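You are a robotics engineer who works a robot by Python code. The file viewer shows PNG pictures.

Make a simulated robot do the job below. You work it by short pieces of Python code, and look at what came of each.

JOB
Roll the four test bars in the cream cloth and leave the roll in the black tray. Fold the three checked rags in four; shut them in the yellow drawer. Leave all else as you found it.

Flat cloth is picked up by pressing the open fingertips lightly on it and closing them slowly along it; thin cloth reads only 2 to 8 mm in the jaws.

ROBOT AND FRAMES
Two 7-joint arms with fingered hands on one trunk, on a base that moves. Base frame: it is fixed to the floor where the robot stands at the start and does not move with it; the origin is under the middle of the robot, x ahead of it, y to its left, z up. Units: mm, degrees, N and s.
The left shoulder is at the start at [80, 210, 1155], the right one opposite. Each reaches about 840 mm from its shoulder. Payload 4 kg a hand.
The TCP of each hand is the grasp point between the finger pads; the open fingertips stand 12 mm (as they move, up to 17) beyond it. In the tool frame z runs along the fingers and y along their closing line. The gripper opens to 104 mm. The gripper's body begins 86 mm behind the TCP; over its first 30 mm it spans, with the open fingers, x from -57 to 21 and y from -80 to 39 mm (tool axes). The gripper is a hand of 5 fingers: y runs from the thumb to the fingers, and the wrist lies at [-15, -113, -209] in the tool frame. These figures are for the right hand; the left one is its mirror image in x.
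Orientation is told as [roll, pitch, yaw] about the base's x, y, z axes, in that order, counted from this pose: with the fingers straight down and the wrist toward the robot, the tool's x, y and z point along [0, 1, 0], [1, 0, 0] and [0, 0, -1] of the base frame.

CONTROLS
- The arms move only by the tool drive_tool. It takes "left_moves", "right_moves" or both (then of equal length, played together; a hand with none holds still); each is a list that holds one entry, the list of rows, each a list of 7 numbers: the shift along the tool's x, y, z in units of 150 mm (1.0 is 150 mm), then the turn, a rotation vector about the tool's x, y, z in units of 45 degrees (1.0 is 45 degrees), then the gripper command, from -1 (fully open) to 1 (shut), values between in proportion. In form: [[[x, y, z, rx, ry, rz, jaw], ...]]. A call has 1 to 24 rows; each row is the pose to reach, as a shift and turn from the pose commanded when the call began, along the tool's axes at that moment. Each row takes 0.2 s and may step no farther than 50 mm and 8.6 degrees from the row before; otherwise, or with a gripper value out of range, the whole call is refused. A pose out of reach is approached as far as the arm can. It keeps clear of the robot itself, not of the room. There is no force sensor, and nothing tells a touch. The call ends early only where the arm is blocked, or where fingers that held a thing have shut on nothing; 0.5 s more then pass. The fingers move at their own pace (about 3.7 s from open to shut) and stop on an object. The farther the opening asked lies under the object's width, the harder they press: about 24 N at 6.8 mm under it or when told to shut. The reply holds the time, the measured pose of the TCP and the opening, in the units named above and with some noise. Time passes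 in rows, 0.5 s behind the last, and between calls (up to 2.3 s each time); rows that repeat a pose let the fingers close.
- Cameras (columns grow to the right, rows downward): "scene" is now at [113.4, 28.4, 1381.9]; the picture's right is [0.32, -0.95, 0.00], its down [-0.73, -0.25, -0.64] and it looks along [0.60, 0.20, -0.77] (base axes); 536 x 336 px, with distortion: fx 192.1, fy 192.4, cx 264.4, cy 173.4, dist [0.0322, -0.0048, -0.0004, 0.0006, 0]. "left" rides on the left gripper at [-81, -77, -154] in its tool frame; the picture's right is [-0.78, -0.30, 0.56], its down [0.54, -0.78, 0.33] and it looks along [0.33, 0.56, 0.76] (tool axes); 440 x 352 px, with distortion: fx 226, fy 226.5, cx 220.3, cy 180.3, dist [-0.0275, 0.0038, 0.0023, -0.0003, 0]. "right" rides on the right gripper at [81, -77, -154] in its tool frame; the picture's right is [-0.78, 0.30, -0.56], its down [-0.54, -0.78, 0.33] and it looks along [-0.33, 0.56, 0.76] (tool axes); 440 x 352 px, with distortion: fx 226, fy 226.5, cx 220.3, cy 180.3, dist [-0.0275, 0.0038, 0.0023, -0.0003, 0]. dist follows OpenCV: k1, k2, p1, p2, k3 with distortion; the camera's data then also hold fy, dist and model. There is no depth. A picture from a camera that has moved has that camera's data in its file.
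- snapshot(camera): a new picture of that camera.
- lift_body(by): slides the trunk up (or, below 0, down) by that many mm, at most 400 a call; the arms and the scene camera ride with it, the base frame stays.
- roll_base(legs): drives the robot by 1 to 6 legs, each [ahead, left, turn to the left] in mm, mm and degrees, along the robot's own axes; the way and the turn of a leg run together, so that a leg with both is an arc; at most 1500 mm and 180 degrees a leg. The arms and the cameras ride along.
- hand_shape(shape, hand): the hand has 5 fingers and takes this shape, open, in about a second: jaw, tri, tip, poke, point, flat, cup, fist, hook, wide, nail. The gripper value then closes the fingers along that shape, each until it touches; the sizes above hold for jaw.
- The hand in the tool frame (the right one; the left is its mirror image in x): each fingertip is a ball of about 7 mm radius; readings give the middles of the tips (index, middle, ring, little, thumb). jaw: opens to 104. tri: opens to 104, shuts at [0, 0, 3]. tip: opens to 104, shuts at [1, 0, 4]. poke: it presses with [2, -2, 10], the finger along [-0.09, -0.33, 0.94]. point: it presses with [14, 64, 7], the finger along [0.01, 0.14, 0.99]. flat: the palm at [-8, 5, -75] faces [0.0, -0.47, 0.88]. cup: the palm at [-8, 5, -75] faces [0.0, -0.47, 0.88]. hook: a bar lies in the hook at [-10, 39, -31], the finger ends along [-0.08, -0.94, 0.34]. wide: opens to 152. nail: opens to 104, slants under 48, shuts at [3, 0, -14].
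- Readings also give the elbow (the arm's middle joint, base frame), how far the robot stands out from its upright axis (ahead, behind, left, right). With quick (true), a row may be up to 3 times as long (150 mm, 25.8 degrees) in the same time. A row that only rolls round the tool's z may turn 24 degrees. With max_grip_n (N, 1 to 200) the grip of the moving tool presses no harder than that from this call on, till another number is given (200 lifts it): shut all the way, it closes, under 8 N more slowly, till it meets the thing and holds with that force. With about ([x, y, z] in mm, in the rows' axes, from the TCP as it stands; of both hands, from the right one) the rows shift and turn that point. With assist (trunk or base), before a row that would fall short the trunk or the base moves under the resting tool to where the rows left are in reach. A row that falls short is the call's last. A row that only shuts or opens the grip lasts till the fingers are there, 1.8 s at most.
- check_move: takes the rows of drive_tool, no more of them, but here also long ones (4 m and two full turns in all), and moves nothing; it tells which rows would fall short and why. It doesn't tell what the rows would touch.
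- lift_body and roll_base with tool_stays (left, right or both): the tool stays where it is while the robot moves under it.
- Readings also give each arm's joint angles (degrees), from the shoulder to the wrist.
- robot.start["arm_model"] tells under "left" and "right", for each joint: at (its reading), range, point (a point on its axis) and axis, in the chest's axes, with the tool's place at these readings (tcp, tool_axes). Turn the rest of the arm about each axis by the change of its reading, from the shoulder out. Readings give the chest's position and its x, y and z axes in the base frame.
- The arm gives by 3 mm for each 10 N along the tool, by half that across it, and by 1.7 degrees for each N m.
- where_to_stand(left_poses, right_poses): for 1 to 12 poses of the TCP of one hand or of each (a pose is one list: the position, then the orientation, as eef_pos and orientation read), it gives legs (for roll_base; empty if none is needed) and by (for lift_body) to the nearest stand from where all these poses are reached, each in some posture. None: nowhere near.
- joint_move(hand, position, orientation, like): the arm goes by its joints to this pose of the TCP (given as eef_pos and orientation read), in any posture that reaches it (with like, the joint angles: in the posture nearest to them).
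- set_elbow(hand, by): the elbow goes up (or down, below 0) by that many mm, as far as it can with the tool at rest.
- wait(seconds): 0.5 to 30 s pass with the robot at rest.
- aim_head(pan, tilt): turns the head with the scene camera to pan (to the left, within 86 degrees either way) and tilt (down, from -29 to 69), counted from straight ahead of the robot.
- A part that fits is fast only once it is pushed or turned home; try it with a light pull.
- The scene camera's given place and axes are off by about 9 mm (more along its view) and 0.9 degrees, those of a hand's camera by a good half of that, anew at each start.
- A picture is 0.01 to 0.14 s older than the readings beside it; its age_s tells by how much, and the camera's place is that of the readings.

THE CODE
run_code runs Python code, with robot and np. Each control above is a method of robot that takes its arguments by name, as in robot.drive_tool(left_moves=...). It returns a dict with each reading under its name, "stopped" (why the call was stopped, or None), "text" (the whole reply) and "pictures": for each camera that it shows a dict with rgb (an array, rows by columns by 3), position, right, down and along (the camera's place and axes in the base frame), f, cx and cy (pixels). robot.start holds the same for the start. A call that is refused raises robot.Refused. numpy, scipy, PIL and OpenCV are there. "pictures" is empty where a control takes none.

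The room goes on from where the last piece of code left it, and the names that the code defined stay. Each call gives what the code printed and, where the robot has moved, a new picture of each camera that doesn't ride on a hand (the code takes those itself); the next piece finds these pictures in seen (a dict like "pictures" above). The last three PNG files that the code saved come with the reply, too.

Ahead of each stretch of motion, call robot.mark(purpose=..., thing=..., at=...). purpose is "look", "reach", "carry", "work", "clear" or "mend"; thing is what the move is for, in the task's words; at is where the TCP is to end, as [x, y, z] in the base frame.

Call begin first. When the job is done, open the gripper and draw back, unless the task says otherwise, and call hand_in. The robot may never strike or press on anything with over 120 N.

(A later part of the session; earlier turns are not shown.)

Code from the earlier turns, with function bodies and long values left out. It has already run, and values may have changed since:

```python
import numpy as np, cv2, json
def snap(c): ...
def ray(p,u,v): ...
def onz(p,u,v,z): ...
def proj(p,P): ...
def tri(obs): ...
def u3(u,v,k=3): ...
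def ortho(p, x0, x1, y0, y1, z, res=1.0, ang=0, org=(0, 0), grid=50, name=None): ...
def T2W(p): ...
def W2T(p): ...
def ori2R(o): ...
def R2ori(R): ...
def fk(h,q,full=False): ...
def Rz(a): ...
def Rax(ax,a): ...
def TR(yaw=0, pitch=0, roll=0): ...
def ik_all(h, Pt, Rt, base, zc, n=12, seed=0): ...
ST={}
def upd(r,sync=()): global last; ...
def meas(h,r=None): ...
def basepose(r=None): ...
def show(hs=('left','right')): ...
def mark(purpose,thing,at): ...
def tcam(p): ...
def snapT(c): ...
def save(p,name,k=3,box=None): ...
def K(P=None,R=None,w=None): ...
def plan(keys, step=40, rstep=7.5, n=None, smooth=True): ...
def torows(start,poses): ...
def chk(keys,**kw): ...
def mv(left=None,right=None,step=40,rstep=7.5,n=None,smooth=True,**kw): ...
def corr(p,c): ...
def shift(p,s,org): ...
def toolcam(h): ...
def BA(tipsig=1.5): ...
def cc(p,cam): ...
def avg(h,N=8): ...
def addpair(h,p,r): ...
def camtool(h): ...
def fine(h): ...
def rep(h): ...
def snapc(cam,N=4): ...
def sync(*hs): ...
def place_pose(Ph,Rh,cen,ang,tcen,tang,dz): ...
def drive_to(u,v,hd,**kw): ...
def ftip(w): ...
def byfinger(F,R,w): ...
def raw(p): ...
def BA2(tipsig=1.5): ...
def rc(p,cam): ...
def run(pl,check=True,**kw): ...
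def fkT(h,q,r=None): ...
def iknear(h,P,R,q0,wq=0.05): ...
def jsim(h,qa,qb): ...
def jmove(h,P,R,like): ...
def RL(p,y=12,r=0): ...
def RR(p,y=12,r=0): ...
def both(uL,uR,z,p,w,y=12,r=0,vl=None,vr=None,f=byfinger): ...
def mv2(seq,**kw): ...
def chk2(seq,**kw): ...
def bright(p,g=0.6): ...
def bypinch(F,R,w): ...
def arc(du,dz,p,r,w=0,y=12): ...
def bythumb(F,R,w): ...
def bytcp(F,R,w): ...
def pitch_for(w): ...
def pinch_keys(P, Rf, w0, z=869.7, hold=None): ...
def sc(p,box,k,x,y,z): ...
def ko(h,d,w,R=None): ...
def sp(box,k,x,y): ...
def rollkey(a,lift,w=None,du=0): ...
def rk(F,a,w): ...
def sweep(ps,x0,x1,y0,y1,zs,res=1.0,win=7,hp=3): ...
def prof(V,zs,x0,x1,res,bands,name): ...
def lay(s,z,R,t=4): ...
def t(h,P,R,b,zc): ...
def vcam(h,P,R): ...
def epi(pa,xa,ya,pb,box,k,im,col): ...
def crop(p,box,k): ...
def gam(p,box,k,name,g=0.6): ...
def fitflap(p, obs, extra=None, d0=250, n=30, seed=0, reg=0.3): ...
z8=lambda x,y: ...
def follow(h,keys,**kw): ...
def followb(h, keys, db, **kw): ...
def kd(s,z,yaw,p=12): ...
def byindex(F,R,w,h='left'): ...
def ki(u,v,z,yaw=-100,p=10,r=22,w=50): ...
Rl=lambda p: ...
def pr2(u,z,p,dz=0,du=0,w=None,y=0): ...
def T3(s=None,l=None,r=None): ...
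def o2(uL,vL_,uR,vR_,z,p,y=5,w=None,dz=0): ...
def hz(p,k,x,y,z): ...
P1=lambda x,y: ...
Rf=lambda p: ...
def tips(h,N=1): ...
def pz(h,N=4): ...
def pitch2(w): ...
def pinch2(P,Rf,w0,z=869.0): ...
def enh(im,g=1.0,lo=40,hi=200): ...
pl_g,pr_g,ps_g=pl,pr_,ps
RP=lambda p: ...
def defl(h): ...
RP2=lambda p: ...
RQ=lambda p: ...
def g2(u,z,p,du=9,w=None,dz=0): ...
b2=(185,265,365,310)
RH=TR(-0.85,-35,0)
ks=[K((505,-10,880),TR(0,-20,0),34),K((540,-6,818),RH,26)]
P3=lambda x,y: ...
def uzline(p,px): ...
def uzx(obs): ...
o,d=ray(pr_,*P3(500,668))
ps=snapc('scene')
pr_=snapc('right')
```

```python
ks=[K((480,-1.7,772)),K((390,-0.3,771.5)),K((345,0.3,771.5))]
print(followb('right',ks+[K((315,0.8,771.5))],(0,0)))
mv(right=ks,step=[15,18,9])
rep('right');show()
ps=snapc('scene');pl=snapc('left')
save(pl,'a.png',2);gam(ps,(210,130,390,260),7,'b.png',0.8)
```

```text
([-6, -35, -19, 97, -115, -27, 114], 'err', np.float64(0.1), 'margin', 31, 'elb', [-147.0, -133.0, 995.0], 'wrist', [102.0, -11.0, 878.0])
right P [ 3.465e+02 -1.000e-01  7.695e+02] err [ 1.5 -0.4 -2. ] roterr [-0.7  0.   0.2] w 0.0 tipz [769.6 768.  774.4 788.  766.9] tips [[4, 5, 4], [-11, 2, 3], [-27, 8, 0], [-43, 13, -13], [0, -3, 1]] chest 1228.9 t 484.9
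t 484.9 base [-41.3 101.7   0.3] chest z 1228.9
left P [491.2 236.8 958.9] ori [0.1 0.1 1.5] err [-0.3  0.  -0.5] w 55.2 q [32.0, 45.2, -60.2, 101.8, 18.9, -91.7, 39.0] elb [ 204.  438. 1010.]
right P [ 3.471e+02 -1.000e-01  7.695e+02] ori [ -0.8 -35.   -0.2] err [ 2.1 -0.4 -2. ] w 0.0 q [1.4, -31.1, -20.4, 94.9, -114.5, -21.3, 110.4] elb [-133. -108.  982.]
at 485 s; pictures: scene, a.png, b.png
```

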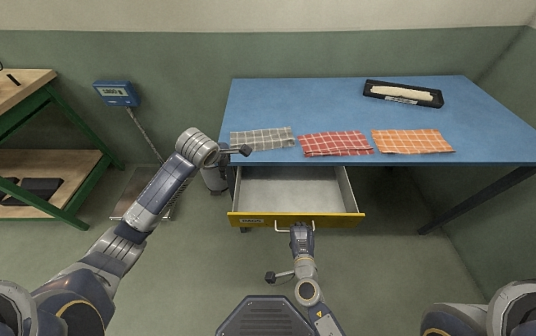

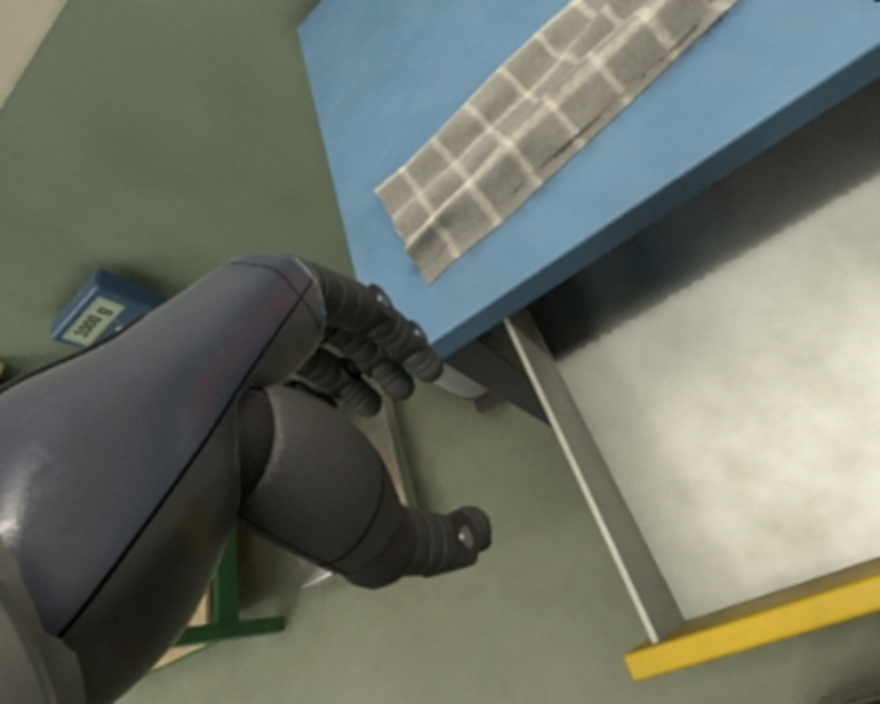

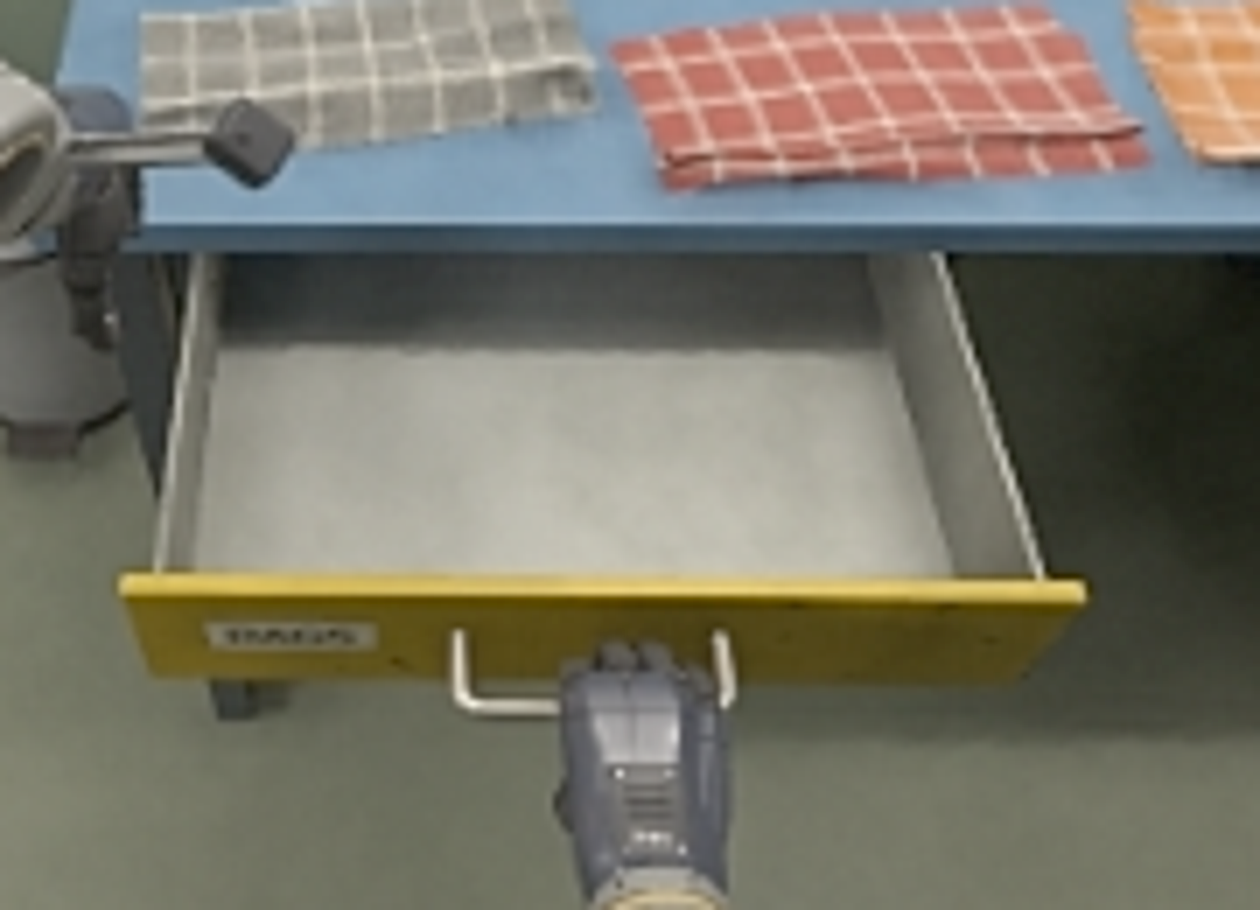

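```python
bx=(210,130,390,260)
print('front TL outer',tri([(pl,*P1(636,678)),(ps,*sp(bx,7,119,592))]),'inner',tri([(pl,*P1(625,657)),(ps,*sp(bx,7,121,575))]))
# side wall lines run along u: intersect in the (v,z) plane
def vzx(obs):
    A=[];B=[]
    for p,px in obs:
        o,d=ray(p,*px);o=o[1:];d=d[1:]/np.linalg.norm(d[1:]);n_=np.array([-d[1],d[0]]);A.append(n_);B.append(n_@o)
    return np.linalg.lstsq(np.array(A),np.array(B),rcond=None)[0].round(1)
print('left wall top',vzx([(pl,P1(583,480)),(ps,sp(bx,7,176,420))]),'floor/left',vzx([(pl,P1(620,490)),(ps,sp(bx,7,207,420))]))
for z in(722,728,734): print(z,'floor L front',hz(pl,2,686,619,z),'floor R',onz(ps,*sp(bx,7,915,450),z).round(0),'floor L',onz(ps,*sp(bx,7,207,420),z).round(0))
for z in(805,815,825): print(z,'top R',onz(ps,*sp(bx,7,995,430),z).round(0),'top L',hz(pl,2,583,480,z),'front in',hz(pl,2,760,605,z),'out',hz(pl,2,770,637,z))
```

```text
front TL outer (array([385.9, 241. , 826.6]), [1.0, 1.0]) inner (array([395.5, 241.4, 826.7]), [0.6, 0.6])
left wall top [233.1 772.3] floor/left [296.1 277.4]
722 floor L front [397. 222. 722.] floor R [ 534. -234.  722.] floor L [561. 222. 722.]
728 floor L front [398. 221. 728.] floor R [ 531. -231.  728.] floor L [557. 221. 728.]
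734 floor L front [398. 220. 734.] floor R [ 527. -228.  734.] floor L [553. 220. 734.]
805 top R [ 495. -245.  805.] top L [490. 226. 805.] front in [397. 171. 805.] out [383. 175. 805.]
815 top R [ 489. -240.  815.] top L [488. 223. 815.] front in [397. 171. 815.] out [384. 174. 815.]
825 top R [ 482. -234.  825.] top L [485. 221. 825.] front in [398. 170. 825.] out [385. 174. 825.]
at 485 s; pictures: none, as the robot has not moved
```

```python
mv(right=[K((320,0.7,771.5))],step=7)
rep('right')
mark('clear','yellow drawer',[300,0,830])
mv(right=[K((321,0.7,773),RH,26),K()],smooth=False)
rep('right')
mv(right=[K((303,0,799),RH,28),K((300,-4,850),TR(4,-28,0),36)],step=[14,25])
show()
# plan the facing poses for the grey strip
def face(un,vn,uf,vf,z,hd,near='right',p=0,w=None,tilt=0):
    # returns (K_left,K_right); hd: heading of the fold line; tilt>0: fingers of both point to the left (+v)
    Pn,Pf=(un,vn,z),(uf,vf,z)
    RL=TR(-90+hd,p+tilt,0);RR=TR(90+hd,p-tilt,0)
    return (K(Pf,RL,w),K(Pn,RR,w)) if near=='right' else (K(Pn,RL,w),K(Pf,RR,w))
for near in('right','left'):
  for bt in([170,110],):
    for nm,ks in dict(pick=face(697,110,795,118,870,6,near),lift=face(697,110,795,118,1040,6,near),lay=face(425,60,523,60,745,0,near),lay2=face(425,190,523,190,880,0,near)).items():
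        print(near,bt,nm)
        for h,k_ in zip(('left','right'),ks): t(h,k_[0],k_[1],(bt[0],bt[1],0),1228)
```

```text
right P [3.207e+02 2.000e-01 7.695e+02] err [ 0.7 -0.5 -2. ] roterr [-0.6  0.1  0.2] w 0.0 tipz [769.6 768.1 774.4 788.  766.9] tips [[4, 5, 4], [-11, 2, 3], [-27, 8, 0], [-43, 13, -13], [0, -3, 1]] chest 1228.9 t 486.1
right P [3.209e+02 7.000e-01 7.739e+02] err [-0.1 -0.   0.9] roterr [-0.2 -0.1 -0.2] w 7.5 tipz [777.5 775.7 782.  793.7 766.7] tips [[4, 10, 3], [-11, 8, 4], [-28, 14, 0], [-43, 18, -11], [-1, -10, 2]] chest 1229.0 t 486.9
t 489.2 base [-41.3 101.7   0.3] chest z 1229.1
left P [491.  236.  959.3] ori [0.2 0.1 1.5] err [-0.5 -0.9 -0.1] w 55.2 q [32.0, 45.2, -60.1, 101.6, 19.0, -91.6, 39.0] elb [ 204.  438. 1011.]
right P [300.3  -4.4 850.2] ori [  0.1 -28.1   4.2] err [ 0.3 -0.4  0.2] w 35.4 q [-8.3, -42.6, -15.8, 120.0, -60.0, -21.7, 54.8] elb [-175. -143. 1022.]
right [170, 110] pick
left [795. 118. 870.] -> [([0, 65, -42, 25, 74, -72, -74], [514, 331, 1090], 23), ([-4, 63, -21, 25, 55, -76, -76], [507, 307, 1077], 23)]
right [697. 110. 870.] -> [([15, 58, -65, 57, 84, -74, -66], [485, -183, 1062], 41), ([13, 55, -57, 57, 77, -78, -67], [478, -171, 1047], 37)]
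right [170, 110] lift
left [ 795.  118. 1040.] -> [([7, 84, -63, 36, 96, -81, -58], [540, 374, 1187], 34), ([4, 79, -46, 36, 79, -86, -59], [538, 353, 1159], 29)]
right [ 697.  110. 1040.] -> [([19, 81, -71, 65, 103, -80, -52], [522, -213, 1177], 35), ([12, 71, -51, 64, 84, -92, -52], [517, -176, 1118], 23)]
right [170, 110] lay
left [523.  60. 745.] -> [([32, 36, -96, 82, 61, -51, -43], [388, 432, 988], 51), ([9, 11, -42, 82, 40, -71, -62], [288, 339, 931], 44)]
right [425.  60. 745.] -> [([-31, -17, 12, 104, 39, -77, -76], [156, -151, 946], 38), ([4, -17, -13, 104, 33, -83, -84], [143, -98, 946], 32)]
right [170, 110] lay2
left [523. 190. 880.] -> [([60, 37, -85, 108, 68, -83, -50], [320, 484, 988], 32), ([56, 26, -74, 108, 60, -93, -55], [303, 437, 957], 22)]
right [425. 190. 880.] -> [([25, 18, -79, 113, 37, -82, -26], [322, -157, 942], 33), ([12, 10, -60, 113, 32, -88, -33], [285, -127, 931], 27)]
left [170, 110] pick
left [697. 110. 870.] -> [([17, 52, -59, 65, 72, -72, -53], [462, 403, 1035], 43), ([15, 49, -52, 65, 67, -75, -54], [455, 390, 1023], 40)]
right [795. 118. 870.] -> []
left [170, 110] lift
left [ 697.  110. 1040.] -> [([18, 71, -57, 72, 83, -84, -38], [510, 419, 1122], 31), ([5, 60, -30, 72, 61, -99, -43], [498, 351, 1066], 16)]
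right [ 795.  118. 1040.] -> [([-9, 82, -8, 20, 45, -96, -78], [539, -57, 1169], 18), ([-7, 83, -19, 20, 56, -94, -77], [541, -69, 1172], 18)]
left [170, 110] lay
left [425.  60. 745.] -> [([-46, -8, 8, 98, 32, -68, -58], [205, 360, 934], 47), ([-5, -9, -28, 98, 28, -71, -63], [187, 334, 934], 44)]
right [523.  60. 745.] -> [([49, 5, -63, 88, 41, -83, -78], [248, -127, 929], 32), ([27, 3, -39, 88, 38, -84, -80], [244, -113, 928], 31)]
left [170, 110] lay2
left [425. 190. 880.] -> [([88, 35, -115, 126, 60, -81, -47], [235, 499, 988], 19), ([93, 30, -116, 126, 58, -86, -50], [223, 476, 973], 14)]
right [523. 190. 880.] -> [([11, 29, -56, 97, 47, -82, -35], [377, -142, 960], 33), ([11, 29, -56, 97, 47, -82, -35], [377, -142, 960], 33)]
at 489 s; pictures: scene
```

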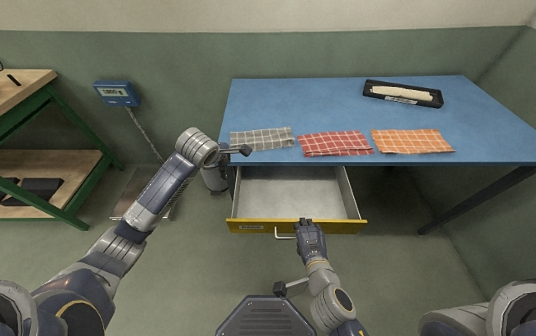

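```python
db=np.array([176,112,0.])-np.array([*basepose()[:2],0])
KL,KR=face(697,110,797,119,935,6,'right',w=44)
L=[K((505,240,965),TR(-20,0,0),50),K((550,180,955),TR(-58,0,0),46),K(KL[0]-db,KL[1],44)]
R_=[K((350,-5,930),TR(25,-15,0),40),K((430,45,945),TR(65,-5,0),44),K(KR[0]-db,KR[1],44)]
print(followb('left',L,(0,0)));print(followb('right',R_,(0,0)))
r=chk({'left':L,'right':R_})
```

```text
([4, 69, -49, 36, 78, -77, -65], 'err', np.float64(0.0), 'margin', 27, 'elb', [312.0, 349.0, 1110.0], 'wrist', [583.0, 223.0, 1144.0])
([-21, 48, 17, 65, 26, -108, -78], 'err', np.float64(0.1), 'margin', 7, 'elb', [235.0, -28.0, 1016.0], 'wrist', [506.0, -12.0, 1144.0])
15 rows: every row is in reach
left fingertips at the last pose, as now bent (base frame): [[531.0, 236.0, 931.0], [547.0, 243.0, 931.0], [562.0, 249.0, 934.0], [577.0, 252.0, 947.0], [509.0, 304.0, 932.0]]
right fingertips at the last pose, as now bent (base frame): [[416.0, 254.0, 932.0], [432.0, 261.0, 932.0], [447.0, 267.0, 936.0], [460.0, 275.0, 948.0], [442.0, 210.0, 933.0]]
at 489 s; pictures: scene
```

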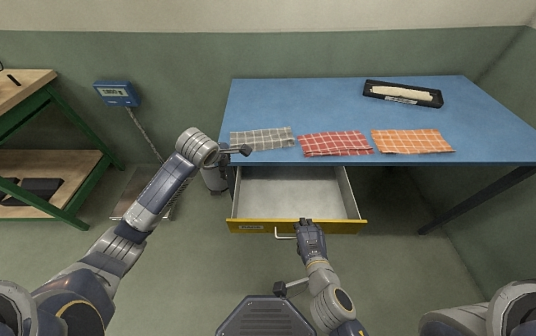

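```python
R1=[K((335,-20,925),TR(18,-14,0),40),K((385,-10,975),TR(35,-4,0),44)]
o=follow('right',R1);print(o)
q1=o[0].astype(float)
q2,e=iknear('right',KR[0]-db,KR[1],np.array([17,66,-68,62,92,-77,-60.]));print(q2.round(),e)
for s in np.linspace(0,1,7):
    P,R,pts=fkT('right',q1+(q2-q1)*s);print(P.round(),R2ori(R).round(),pts[3].round())
```

```text
(array([ -26.,   19.,   26.,  122.,   15., -104.,  -28.]), np.float64(0.1), 'elb', array([106., -65., 939.]), 'wrist', array([ 289.,  -96., 1176.]))
[ 19.  66. -69.  65.  90. -76. -59.] 0.007430558153250786
[386.  -9. 977.] [-0. -4. 35.] [107. -64. 940.]
[ 415.   73. 1009.] [ -3. -12.  55.] [149. -67. 952.]
[ 425.  137. 1031.] [ -7. -15.  73.] [190. -80. 971.]
[ 427.  175. 1033.] [-10. -14.  87.] [ 227. -103.  995.]
[ 432.  184. 1013.] [ -9. -10.  96.] [ 257. -135. 1024.]
[450. 160. 977.] [-5. -5. 99.] [ 278. -173. 1059.]
[480. 100. 935.] [ 0. -0. 96.] [ 288. -213. 1099.]
at 489 s; pictures: none, as the robot has not moved
```

```python
q0=np.array(last['right_joint angles'])
for Pm,yw,like in [((400,-40,975),60,[35,50,-70,100,80,-85,-40]),((400,-60,975),45,[35,50,-70,100,70,-85,-25])]:
    qm,e=iknear('right',np.array(Pm,float),TR(yw,0,0),np.array(like,float));print(Pm,qm.round(),round(e,2))
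    jsim('right',q0,qm)
    q=qm.copy();sv=list(ST['right']);ST['right']=[np.array(Pm,float),TR(yw,0,0),40]
    for P_,R,w in plan({'right':[K(KR[0]-db,KR[1],44)]})['right']: q,e=iknear('right',P_,R,q)
    ST['right']=sv;print('then',q.round(),fkT('right',q)[2][3].round())
```

```text
(400, -40, 975) [ 54.  48. -65. 107.  67. -86. -23.] 0.03
0.0 [299.  -5. 851.] [  0. -28.   4.] wrist [102. -35. 982.] elb [-176. -144. 1021.]
0.17 [364.  14. 872.] [ 10. -26.  -7.] wrist [ 168.  -16. 1004.] elb [-116. -110.  971.]
0.33 [420.  37. 904.] [ 17. -24.  -6.] wrist [ 230.  -18. 1038.] elb [ -42. -100.  939.]
0.5 [455.  52. 941.] [ 17. -23.   5.] wrist [ 281.  -37. 1078.] elb [  33. -119.  929.]
0.67 [463.  50. 968.] [ 10. -21.  22.] wrist [ 319.  -67. 1118.] elb [  97. -164.  940.]
0.83 [444.  20. 977.] [  3. -13.  42.] wrist [ 343. -103. 1154.] elb [ 139. -227.  972.]
1.0 [400. -40. 975.] [ 0.  0. 60.] wrist [ 356. -146. 1184.] elb [ 151. -296. 1023.]
then [ 17.  61. -61.  65.  83. -81. -59.] [ 281. -199. 1077.]
(400, -60, 975) [ 58.  44. -65. 113.  57. -87. -12.] 0.04
0.0 [299.  -5. 851.] [  0. -28.   4.] wrist [102. -35. 982.] elb [-176. -144. 1021.]
0.17 [364.   6. 877.] [ 11. -27.  -9.] wrist [ 166.  -19. 1007.] elb [-119. -108.  973.]
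0.33 [419.  20. 911.] [ 18. -24. -11.] wrist [ 225.  -24. 1043.] elb [-49. -97. 941.]
0.5 [455.  28. 949.] [ 19. -23.  -3.] wrist [ 271.  -45. 1083.] elb [  23. -114.  929.]
0.67 [465.  22. 977.] [ 14. -21.  11.] wrist [ 304.  -75. 1123.] elb [  83. -158.  936.]
0.83 [446.  -5. 983.] [  5. -14.  29.] wrist [ 323. -111. 1157.] elb [ 121. -220.  963.]
1.0 [400. -60. 975.] [ 0.  0. 45.] wrist [ 330. -151. 1184.] elb [ 130. -289. 1007.]
then [ 16.  61. -60.  65.  82. -82. -59.] [ 280. -197. 1074.]
at 489 s; pictures: none, as the robot has not moved
```

```python
mark('reach','grey checked rag: middle line of the strip',[697,110,935])
mv(left=[K((520,240,962),TR(-30,0,0),48)],right=[K((306,-10,890),TR(10,-24,0),44)],step=15)
jmove('right',(400,-40,975),TR(60,0,0),[54,48,-65,107,67,-86,-23])
show()
L=[K((555,185,952),TR(-62,0,0),46),K(KL[0]-db,KL[1],44)]
R_=[K((440,25,957),TR(79,0,0),44),K(KR[0]-db,KR[1],44)]
print(followb('left',L,(0,0)));print(followb('right',R_,(0,0)))
mv(left=L,right=R_,step=28)
show()
ps=snapc('scene');pl=snapc('left');pr_=snapc('right');save(ps,'a.png',3);save(pl,'b.png',2);save(pr_,'c.png',2)
```

```text
t 495.1 base [-41.3 101.7   0.3] chest z 1228.7
left P [519.3 240.  960.8] ori [  0.    0.1 -29.7] err [-0.7  0.  -1.2] w 48.4 q [37.1, 50.7, -57.8, 91.4, 44.7, -78.3, 2.4] elb [ 209.  463. 1031.]
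right P [400.  -40.2 974.8] ori [-0.  -0.1 59.8] err [ 0.  -0.2 -0.2] w 43.1 q [54.1, 46.5, -63.1, 108.2, 66.3, -88.2, -24.1] elb [ 149. -288. 1016.]
([5, 69, -50, 37, 79, -77, -64], 'err', np.float64(0.0), 'margin', 35, 'elb', [313.0, 351.0, 1109.0], 'wrist', [583.0, 223.0, 1144.0])
([17, 61, -60, 65, 82, -82, -59], 'err', np.float64(0.0), 'margin', 29, 'elb', [281.0, -197.0, 1073.0], 'wrist', [506.0, -12.0, 1144.0])
t 497.9 base [-41.3 101.7   0.3] chest z 1228.4
left P [579.3 108.7 933.3] ori [  0.    0.2 -83.8] err [-0.4  0.1 -1.7] w 44.9 q [5.4, 68.4, -50.3, 38.8, 78.1, -76.6, -62.8] elb [ 311.  355. 1106.]
right P [480.4  99.1 934.6] ori [ 0.2  0.1 95.8] err [ 0.7 -0.5 -0.4] w 43.1 q [17.2, 60.8, -60.1, 66.2, 81.9, -81.8, -58.0] elb [ 280. -199. 1073.]
at 498 s; pictures: scene, a.png, b.png, c.png
```

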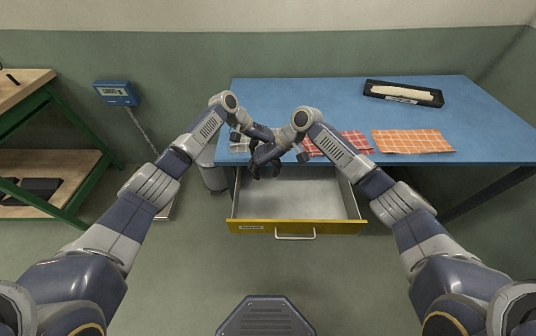

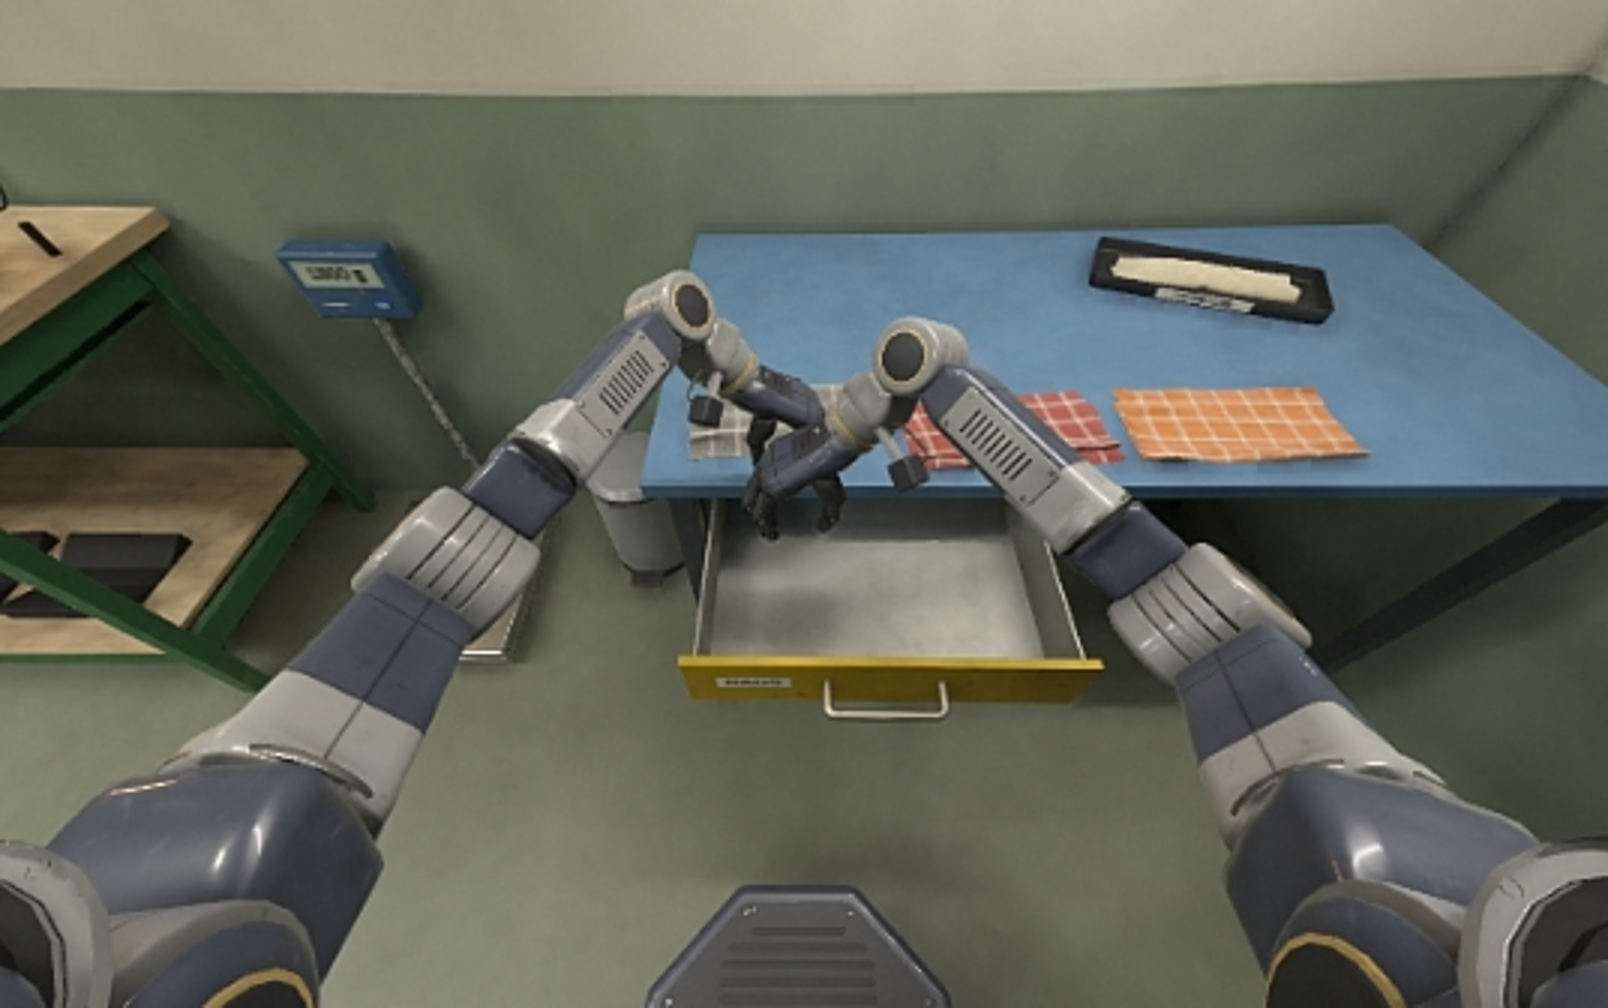

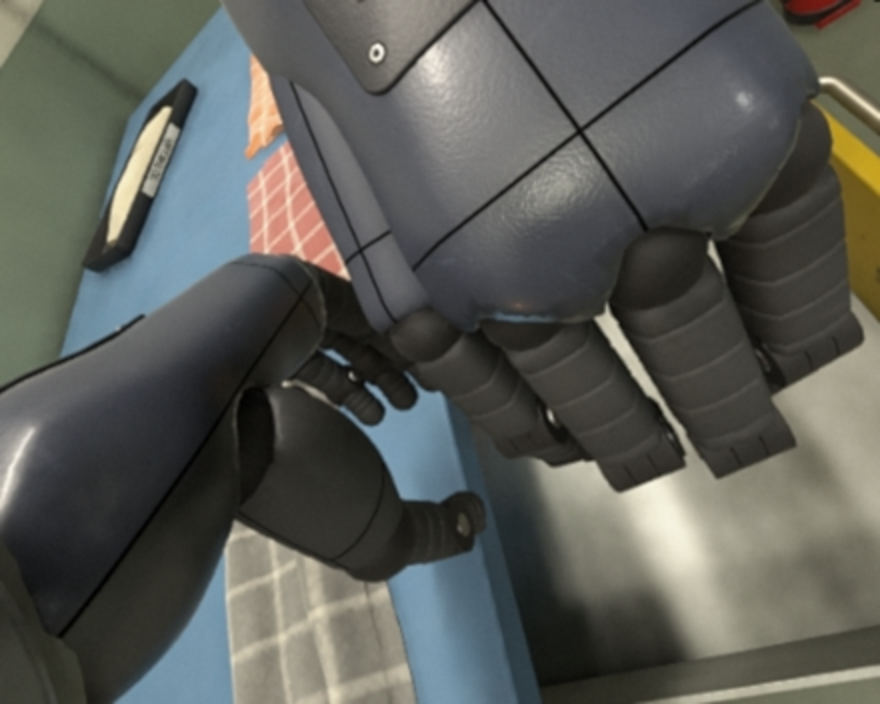

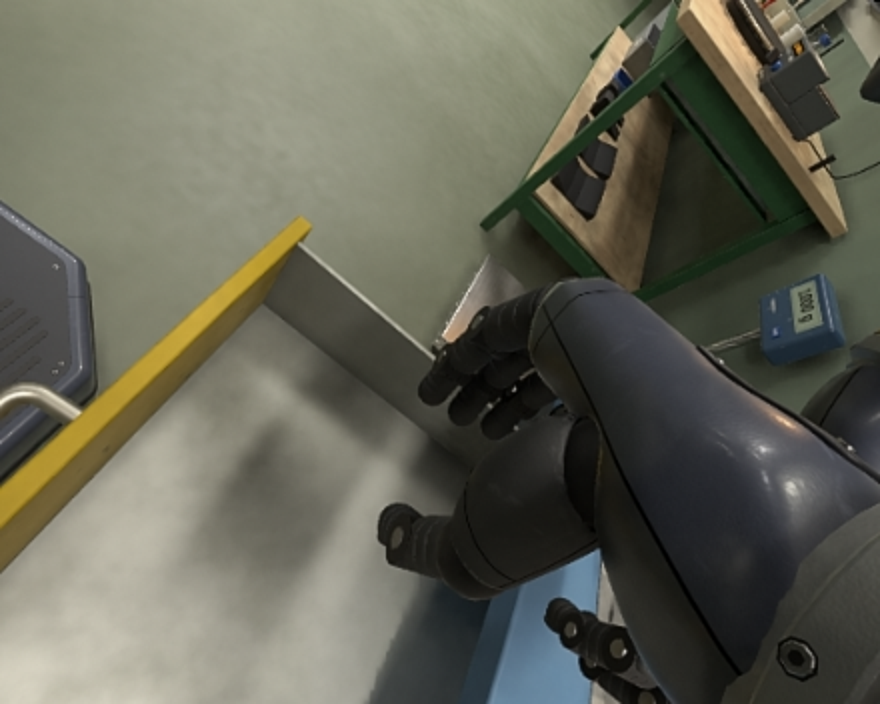

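```python
U3=lambda x,y:((x+0.5)/3-0.5,(y+0.5)/3-0.5)
print('front TL',tri([(pr_,*P1(302,217)),(ps,*U3(679,663))]))
print('rim corner',hz(pr_,2,300,243,815),hz(pr_,2,300,243,820))
o,d=ray(pr_,*P1(264,303))
for z in(722,726,730,734): print(z,hz(pr_,2,264,303,z),hz(pr_,2,420,430,z),onz(ps,*U3(712,600),z).round(0))
print('floor line',vzx([(pr_,P1(420,430)),(ps,U3(712,600))]),'rim line',vzx([(pr_,P1(400,328)),(ps,U3(704,580))]))
print('bar',onz(ps,*U3(885,716),781).round(0))
mark('reach','grey checked rag: middle line of the strip',[697,110,935])
drive_to(172,112,0)
show()
ps=snapc('scene');pl=snapc('left');pr_=snapc('right');save(ps,'a.png',3);save(pl,'b.png',2);save(pr_,'c.png',2)
```

```text
front TL (array([360.7, 239.9, 829. ]), [0.0, 0.0])
rim corner [370. 232. 815.] [371. 228. 820.]
722 [371. 227. 722.] [555. 222. 722.] [508. 227. 722.]
726 [371. 225. 726.] [553. 220. 726.] [506. 226. 726.]
730 [371. 223. 730.] [552. 217. 730.] [503. 226. 730.]
734 [372. 220. 734.] [550. 215. 734.] [501. 225. 734.]
floor line [229.6 707.8] rim line [222.1 826.1]
bar [314.  -1. 781.]
leg [213.4   9.8  -0.3]
t 500.5 base [1.758e+02 1.162e+02 1.000e-01] chest z 1228.4
left P [794.9 116.6 933.7] ori [  0.    0.2 -84. ] err [-0.  -0.1 -0.2] w 44.9 q [5.4, 68.4, -50.3, 38.9, 78.1, -76.6, -62.7] elb [ 527.  364. 1106.]
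right P [696.1 107.5 935.1] ori [ 0.2  0.1 95.6] err [ 0.9 -0.3  0.2] w 43.1 q [17.2, 60.8, -60.1, 66.2, 81.9, -81.8, -57.9] elb [ 494. -190. 1074.]
at 500 s; pictures: scene, a.png, b.png, c.png
```

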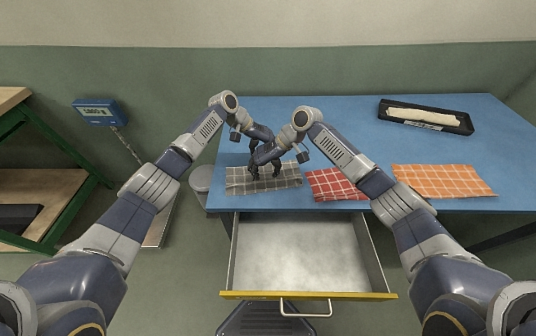

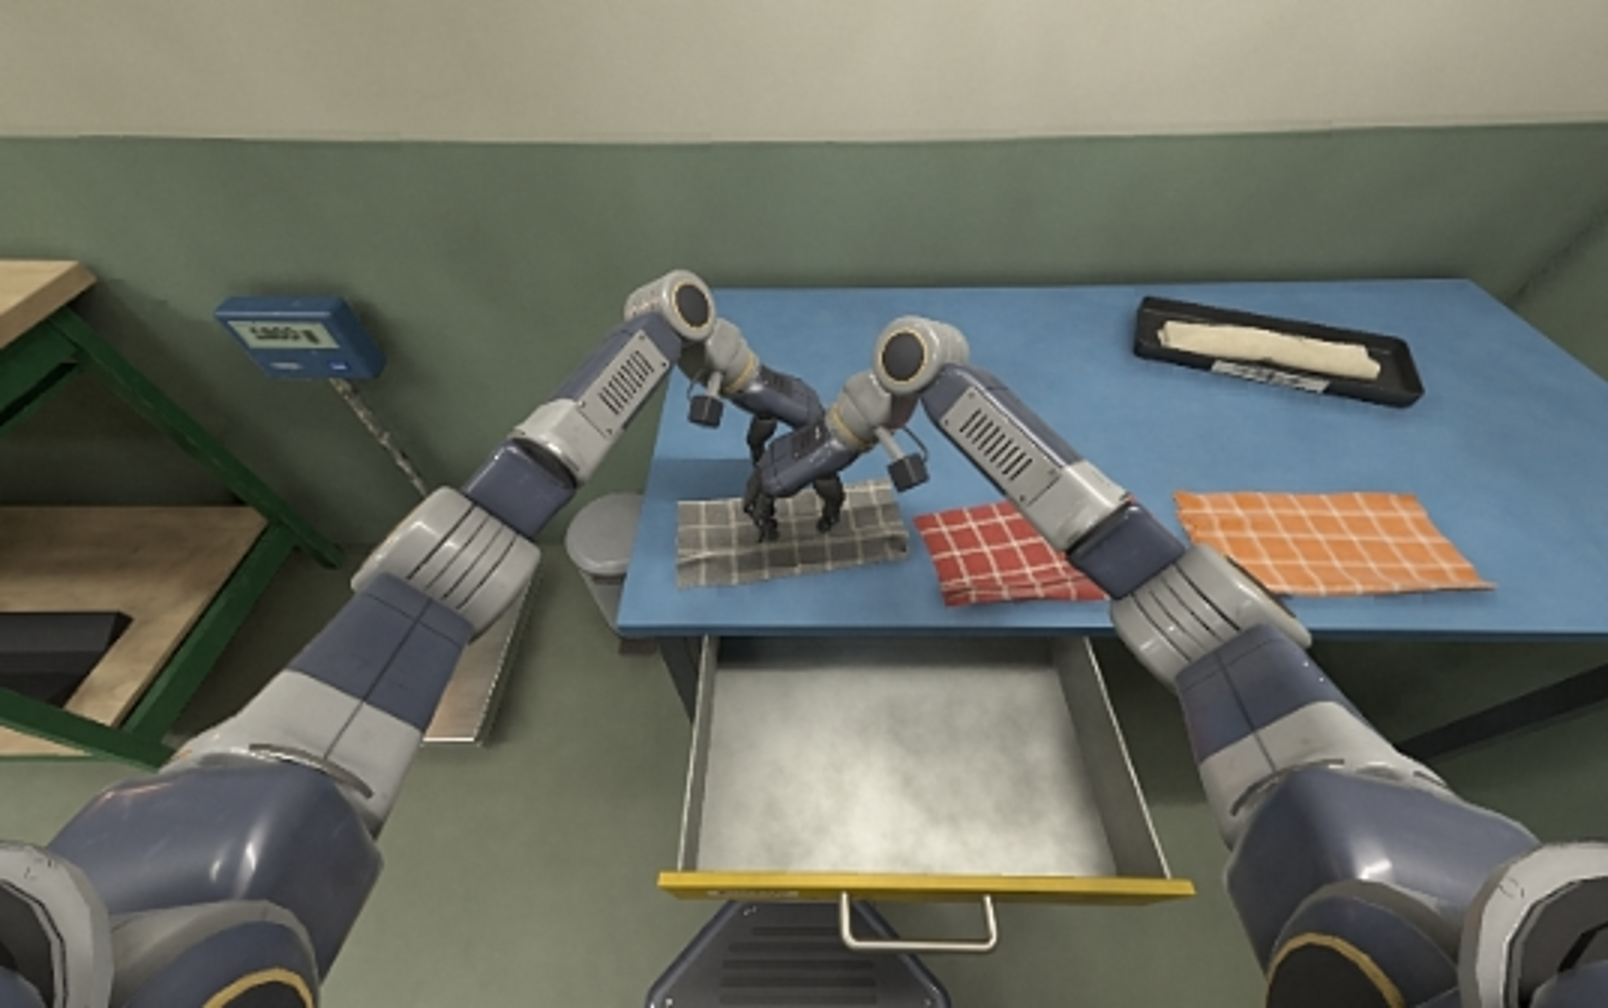

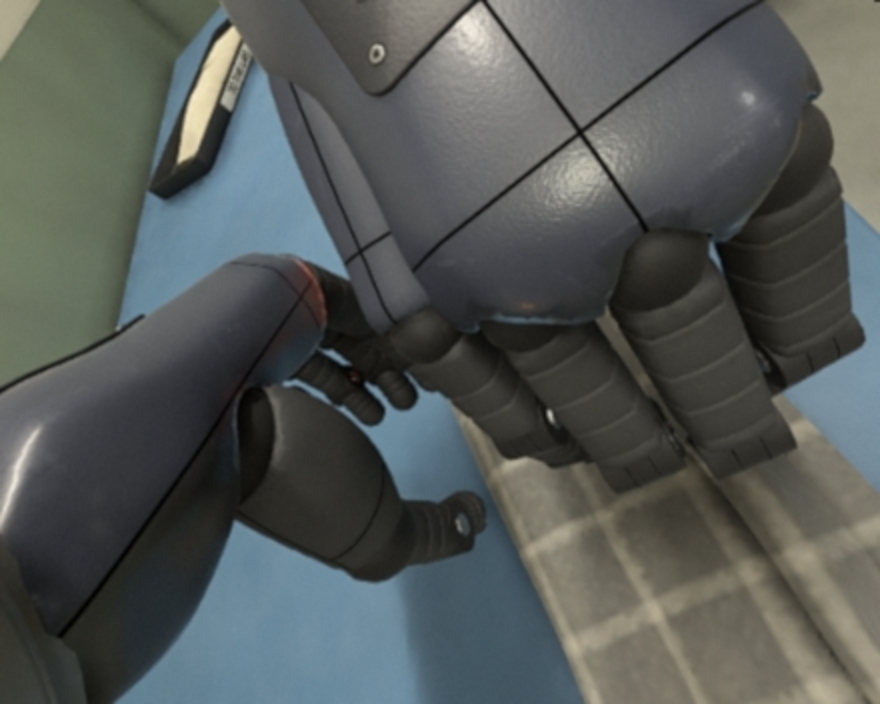

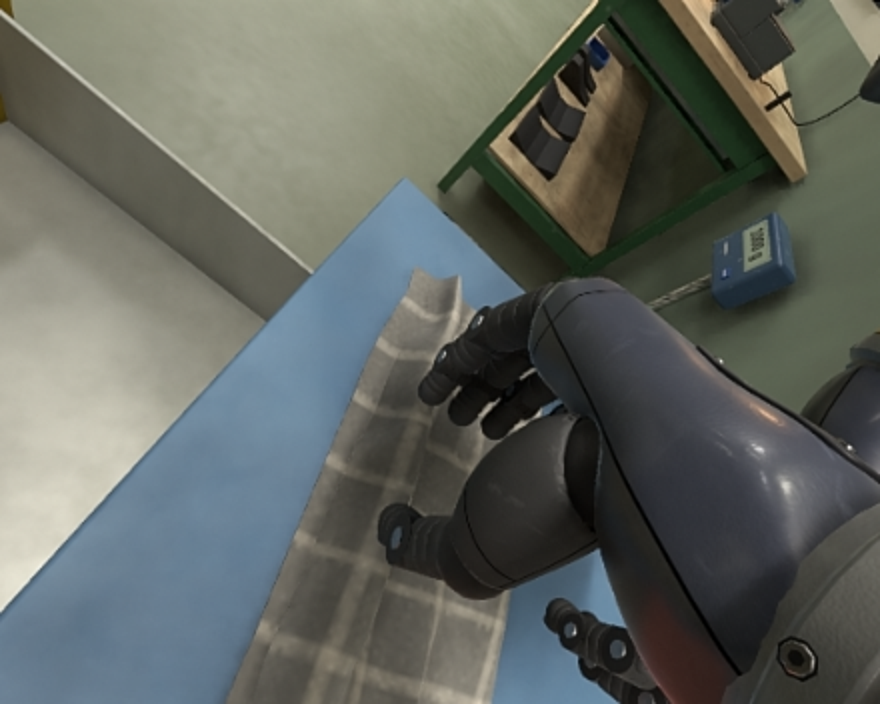

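```python
print([hz(pr_,2,*q,864).tolist() for q in[(415,269),(327,465),(295,535),(255,632),(491,652)]],[hz(pl,2,*q,864).tolist() for q in[(527,553),(573,645),(500,485)]])
def Rface(h,hd): return (lambda p:TR((-90 if h=='left' else 90)+hd,p,0))
def set_down(Pn,Pf,hd,near,w0,z=870.2,zh=892):
    far='left' if near=='right' else 'right';PP={near:Pn,far:Pf}
    mv(**{h:[K((*PP[h],zh),Rface(h,hd)(pitch2(w0)),w0)] for h in PP},step=20)
    f={h:defl(h) for h in PP}
    mv(**{h:[K((*PP[h],z),Rface(h,hd)(pitch2(w0)),w0),K()] for h in PP},step=6,smooth=False)
    d={h:defl(h) for h in PP};print('free',f,'pressed',d)
    for h in PP: rep(h)
    return PP,f,d
PPg,fg,dg=set_down((697,112),(793,121),5.5,'right',44)
pl=snapc('left');pr_=snapc('right');save(pl,'b.png',2);save(pr_,'c.png',2)
```

```text
[[658.0, 250.0, 864.0], [678.0, 104.0, 864.0], [683.0, 68.0, 864.0], [690.0, 27.0, 864.0], [813.0, 69.0, 864.0]] [[801.0, 159.0, 864.0], [792.0, 199.0, 864.0], [804.0, 124.0, 864.0]]
free {'right': (0.05, -0.03), 'left': (0.16, 1.24)} pressed {'right': (0.12, 3.1), 'left': (0.15, 3.47)}
right P [696.8 112.1 873.3] err [-0.2  0.1  3.1] roterr [-0.1  0.   0.1] w 44.0 tipz [869.2 870.3 873.6 885.3 869.1] tips [[6, 28, 4], [-11, 28, 3], [-28, 28, 0], [-44, 31, -12], [-1, -30, 4]] chest 1228.6 t 503.6
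left P [792.5 120.5 873.7] err [-0.5 -0.5  3.5] roterr [ 0.2 -0.2 -0. ] w 44.4 tipz [870.3 870.7 873.4 886.5 870.3] tips [[-6, 29, 4], [11, 29, 4], [28, 31, 1], [43, 32, -12], [1, -30, 3]] chest 1228.6 t 503.6
at 504 s; pictures: scene, b.png, c.png
```

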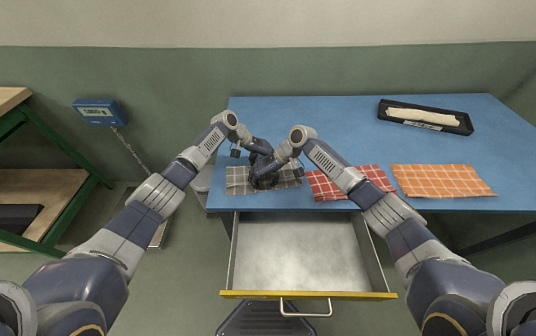

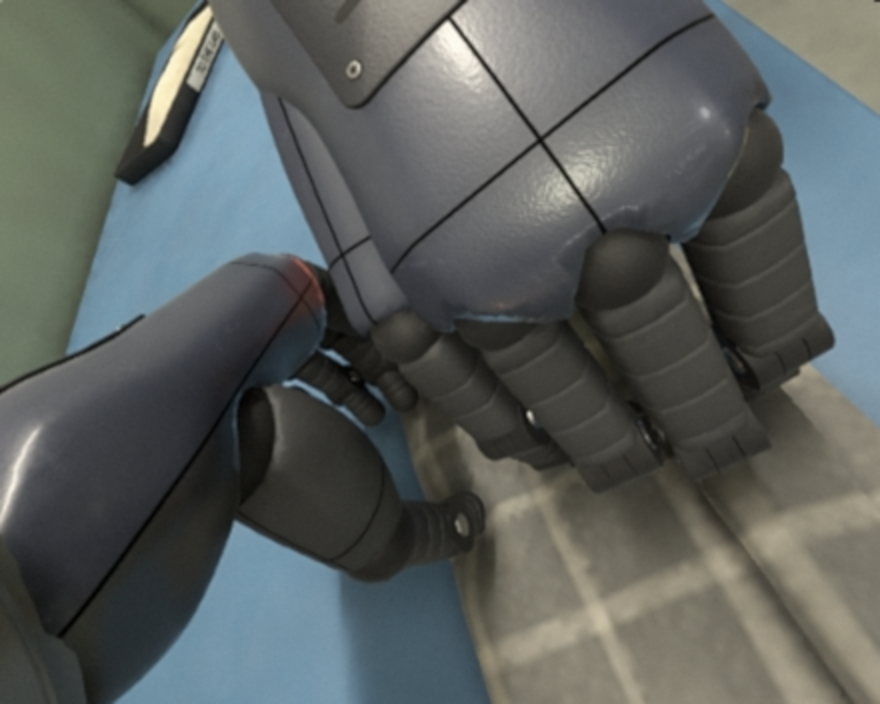

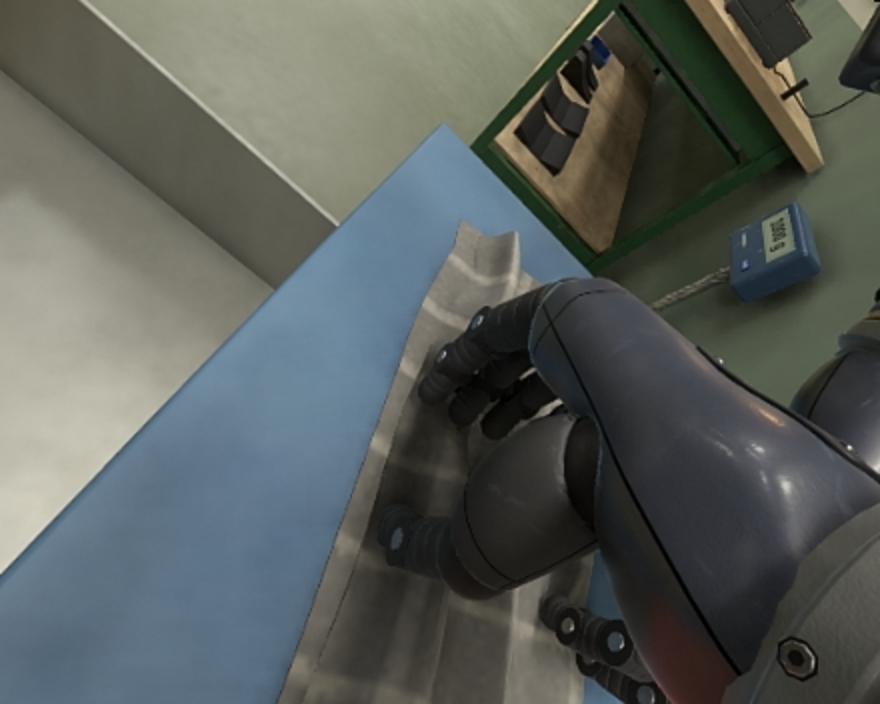

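```python
mv(**{h:pinch2(PPg[h],Rface(h,5.5),44,870.2) for h in PPg},smooth=False,max_grip_n=14)
for h in PPg: rep(h)
ps=snapc('scene');pl=snapc('left');pr_=snapc('right');gam(ps,(210,140,330,220),10,'a.png',0.8);save(pl,'b.png',2);gam(pr_,(110,90,330,352),4,'c.png',0.7)
```

```text
right P [696.8 112.  871.8] err [-0.2 -0.   2.1] roterr [-0.  -0.3  0.1] w 11.4 tipz [869.7 869.5 872.  884.3 871.5] tips [[6, 11, 3], [-11, 12, 3], [-28, 8, 0], [-43, 10, -12], [1, -4, 0]] chest 1228.5 t 506.3
left P [792.  120.5 872.8] err [-1.  -0.5  3.1] roterr [-0.1  0.1 -0.1] w 8.8 tipz [869.6 870.4 872.6 885.6 872.7] tips [[-5, 11, 4], [11, 10, 3], [28, 6, 1], [43, 9, -12], [-2, -4, 0]] chest 1228.5 t 506.3
at 506 s; pictures: scene, a.png, b.png, c.png
```

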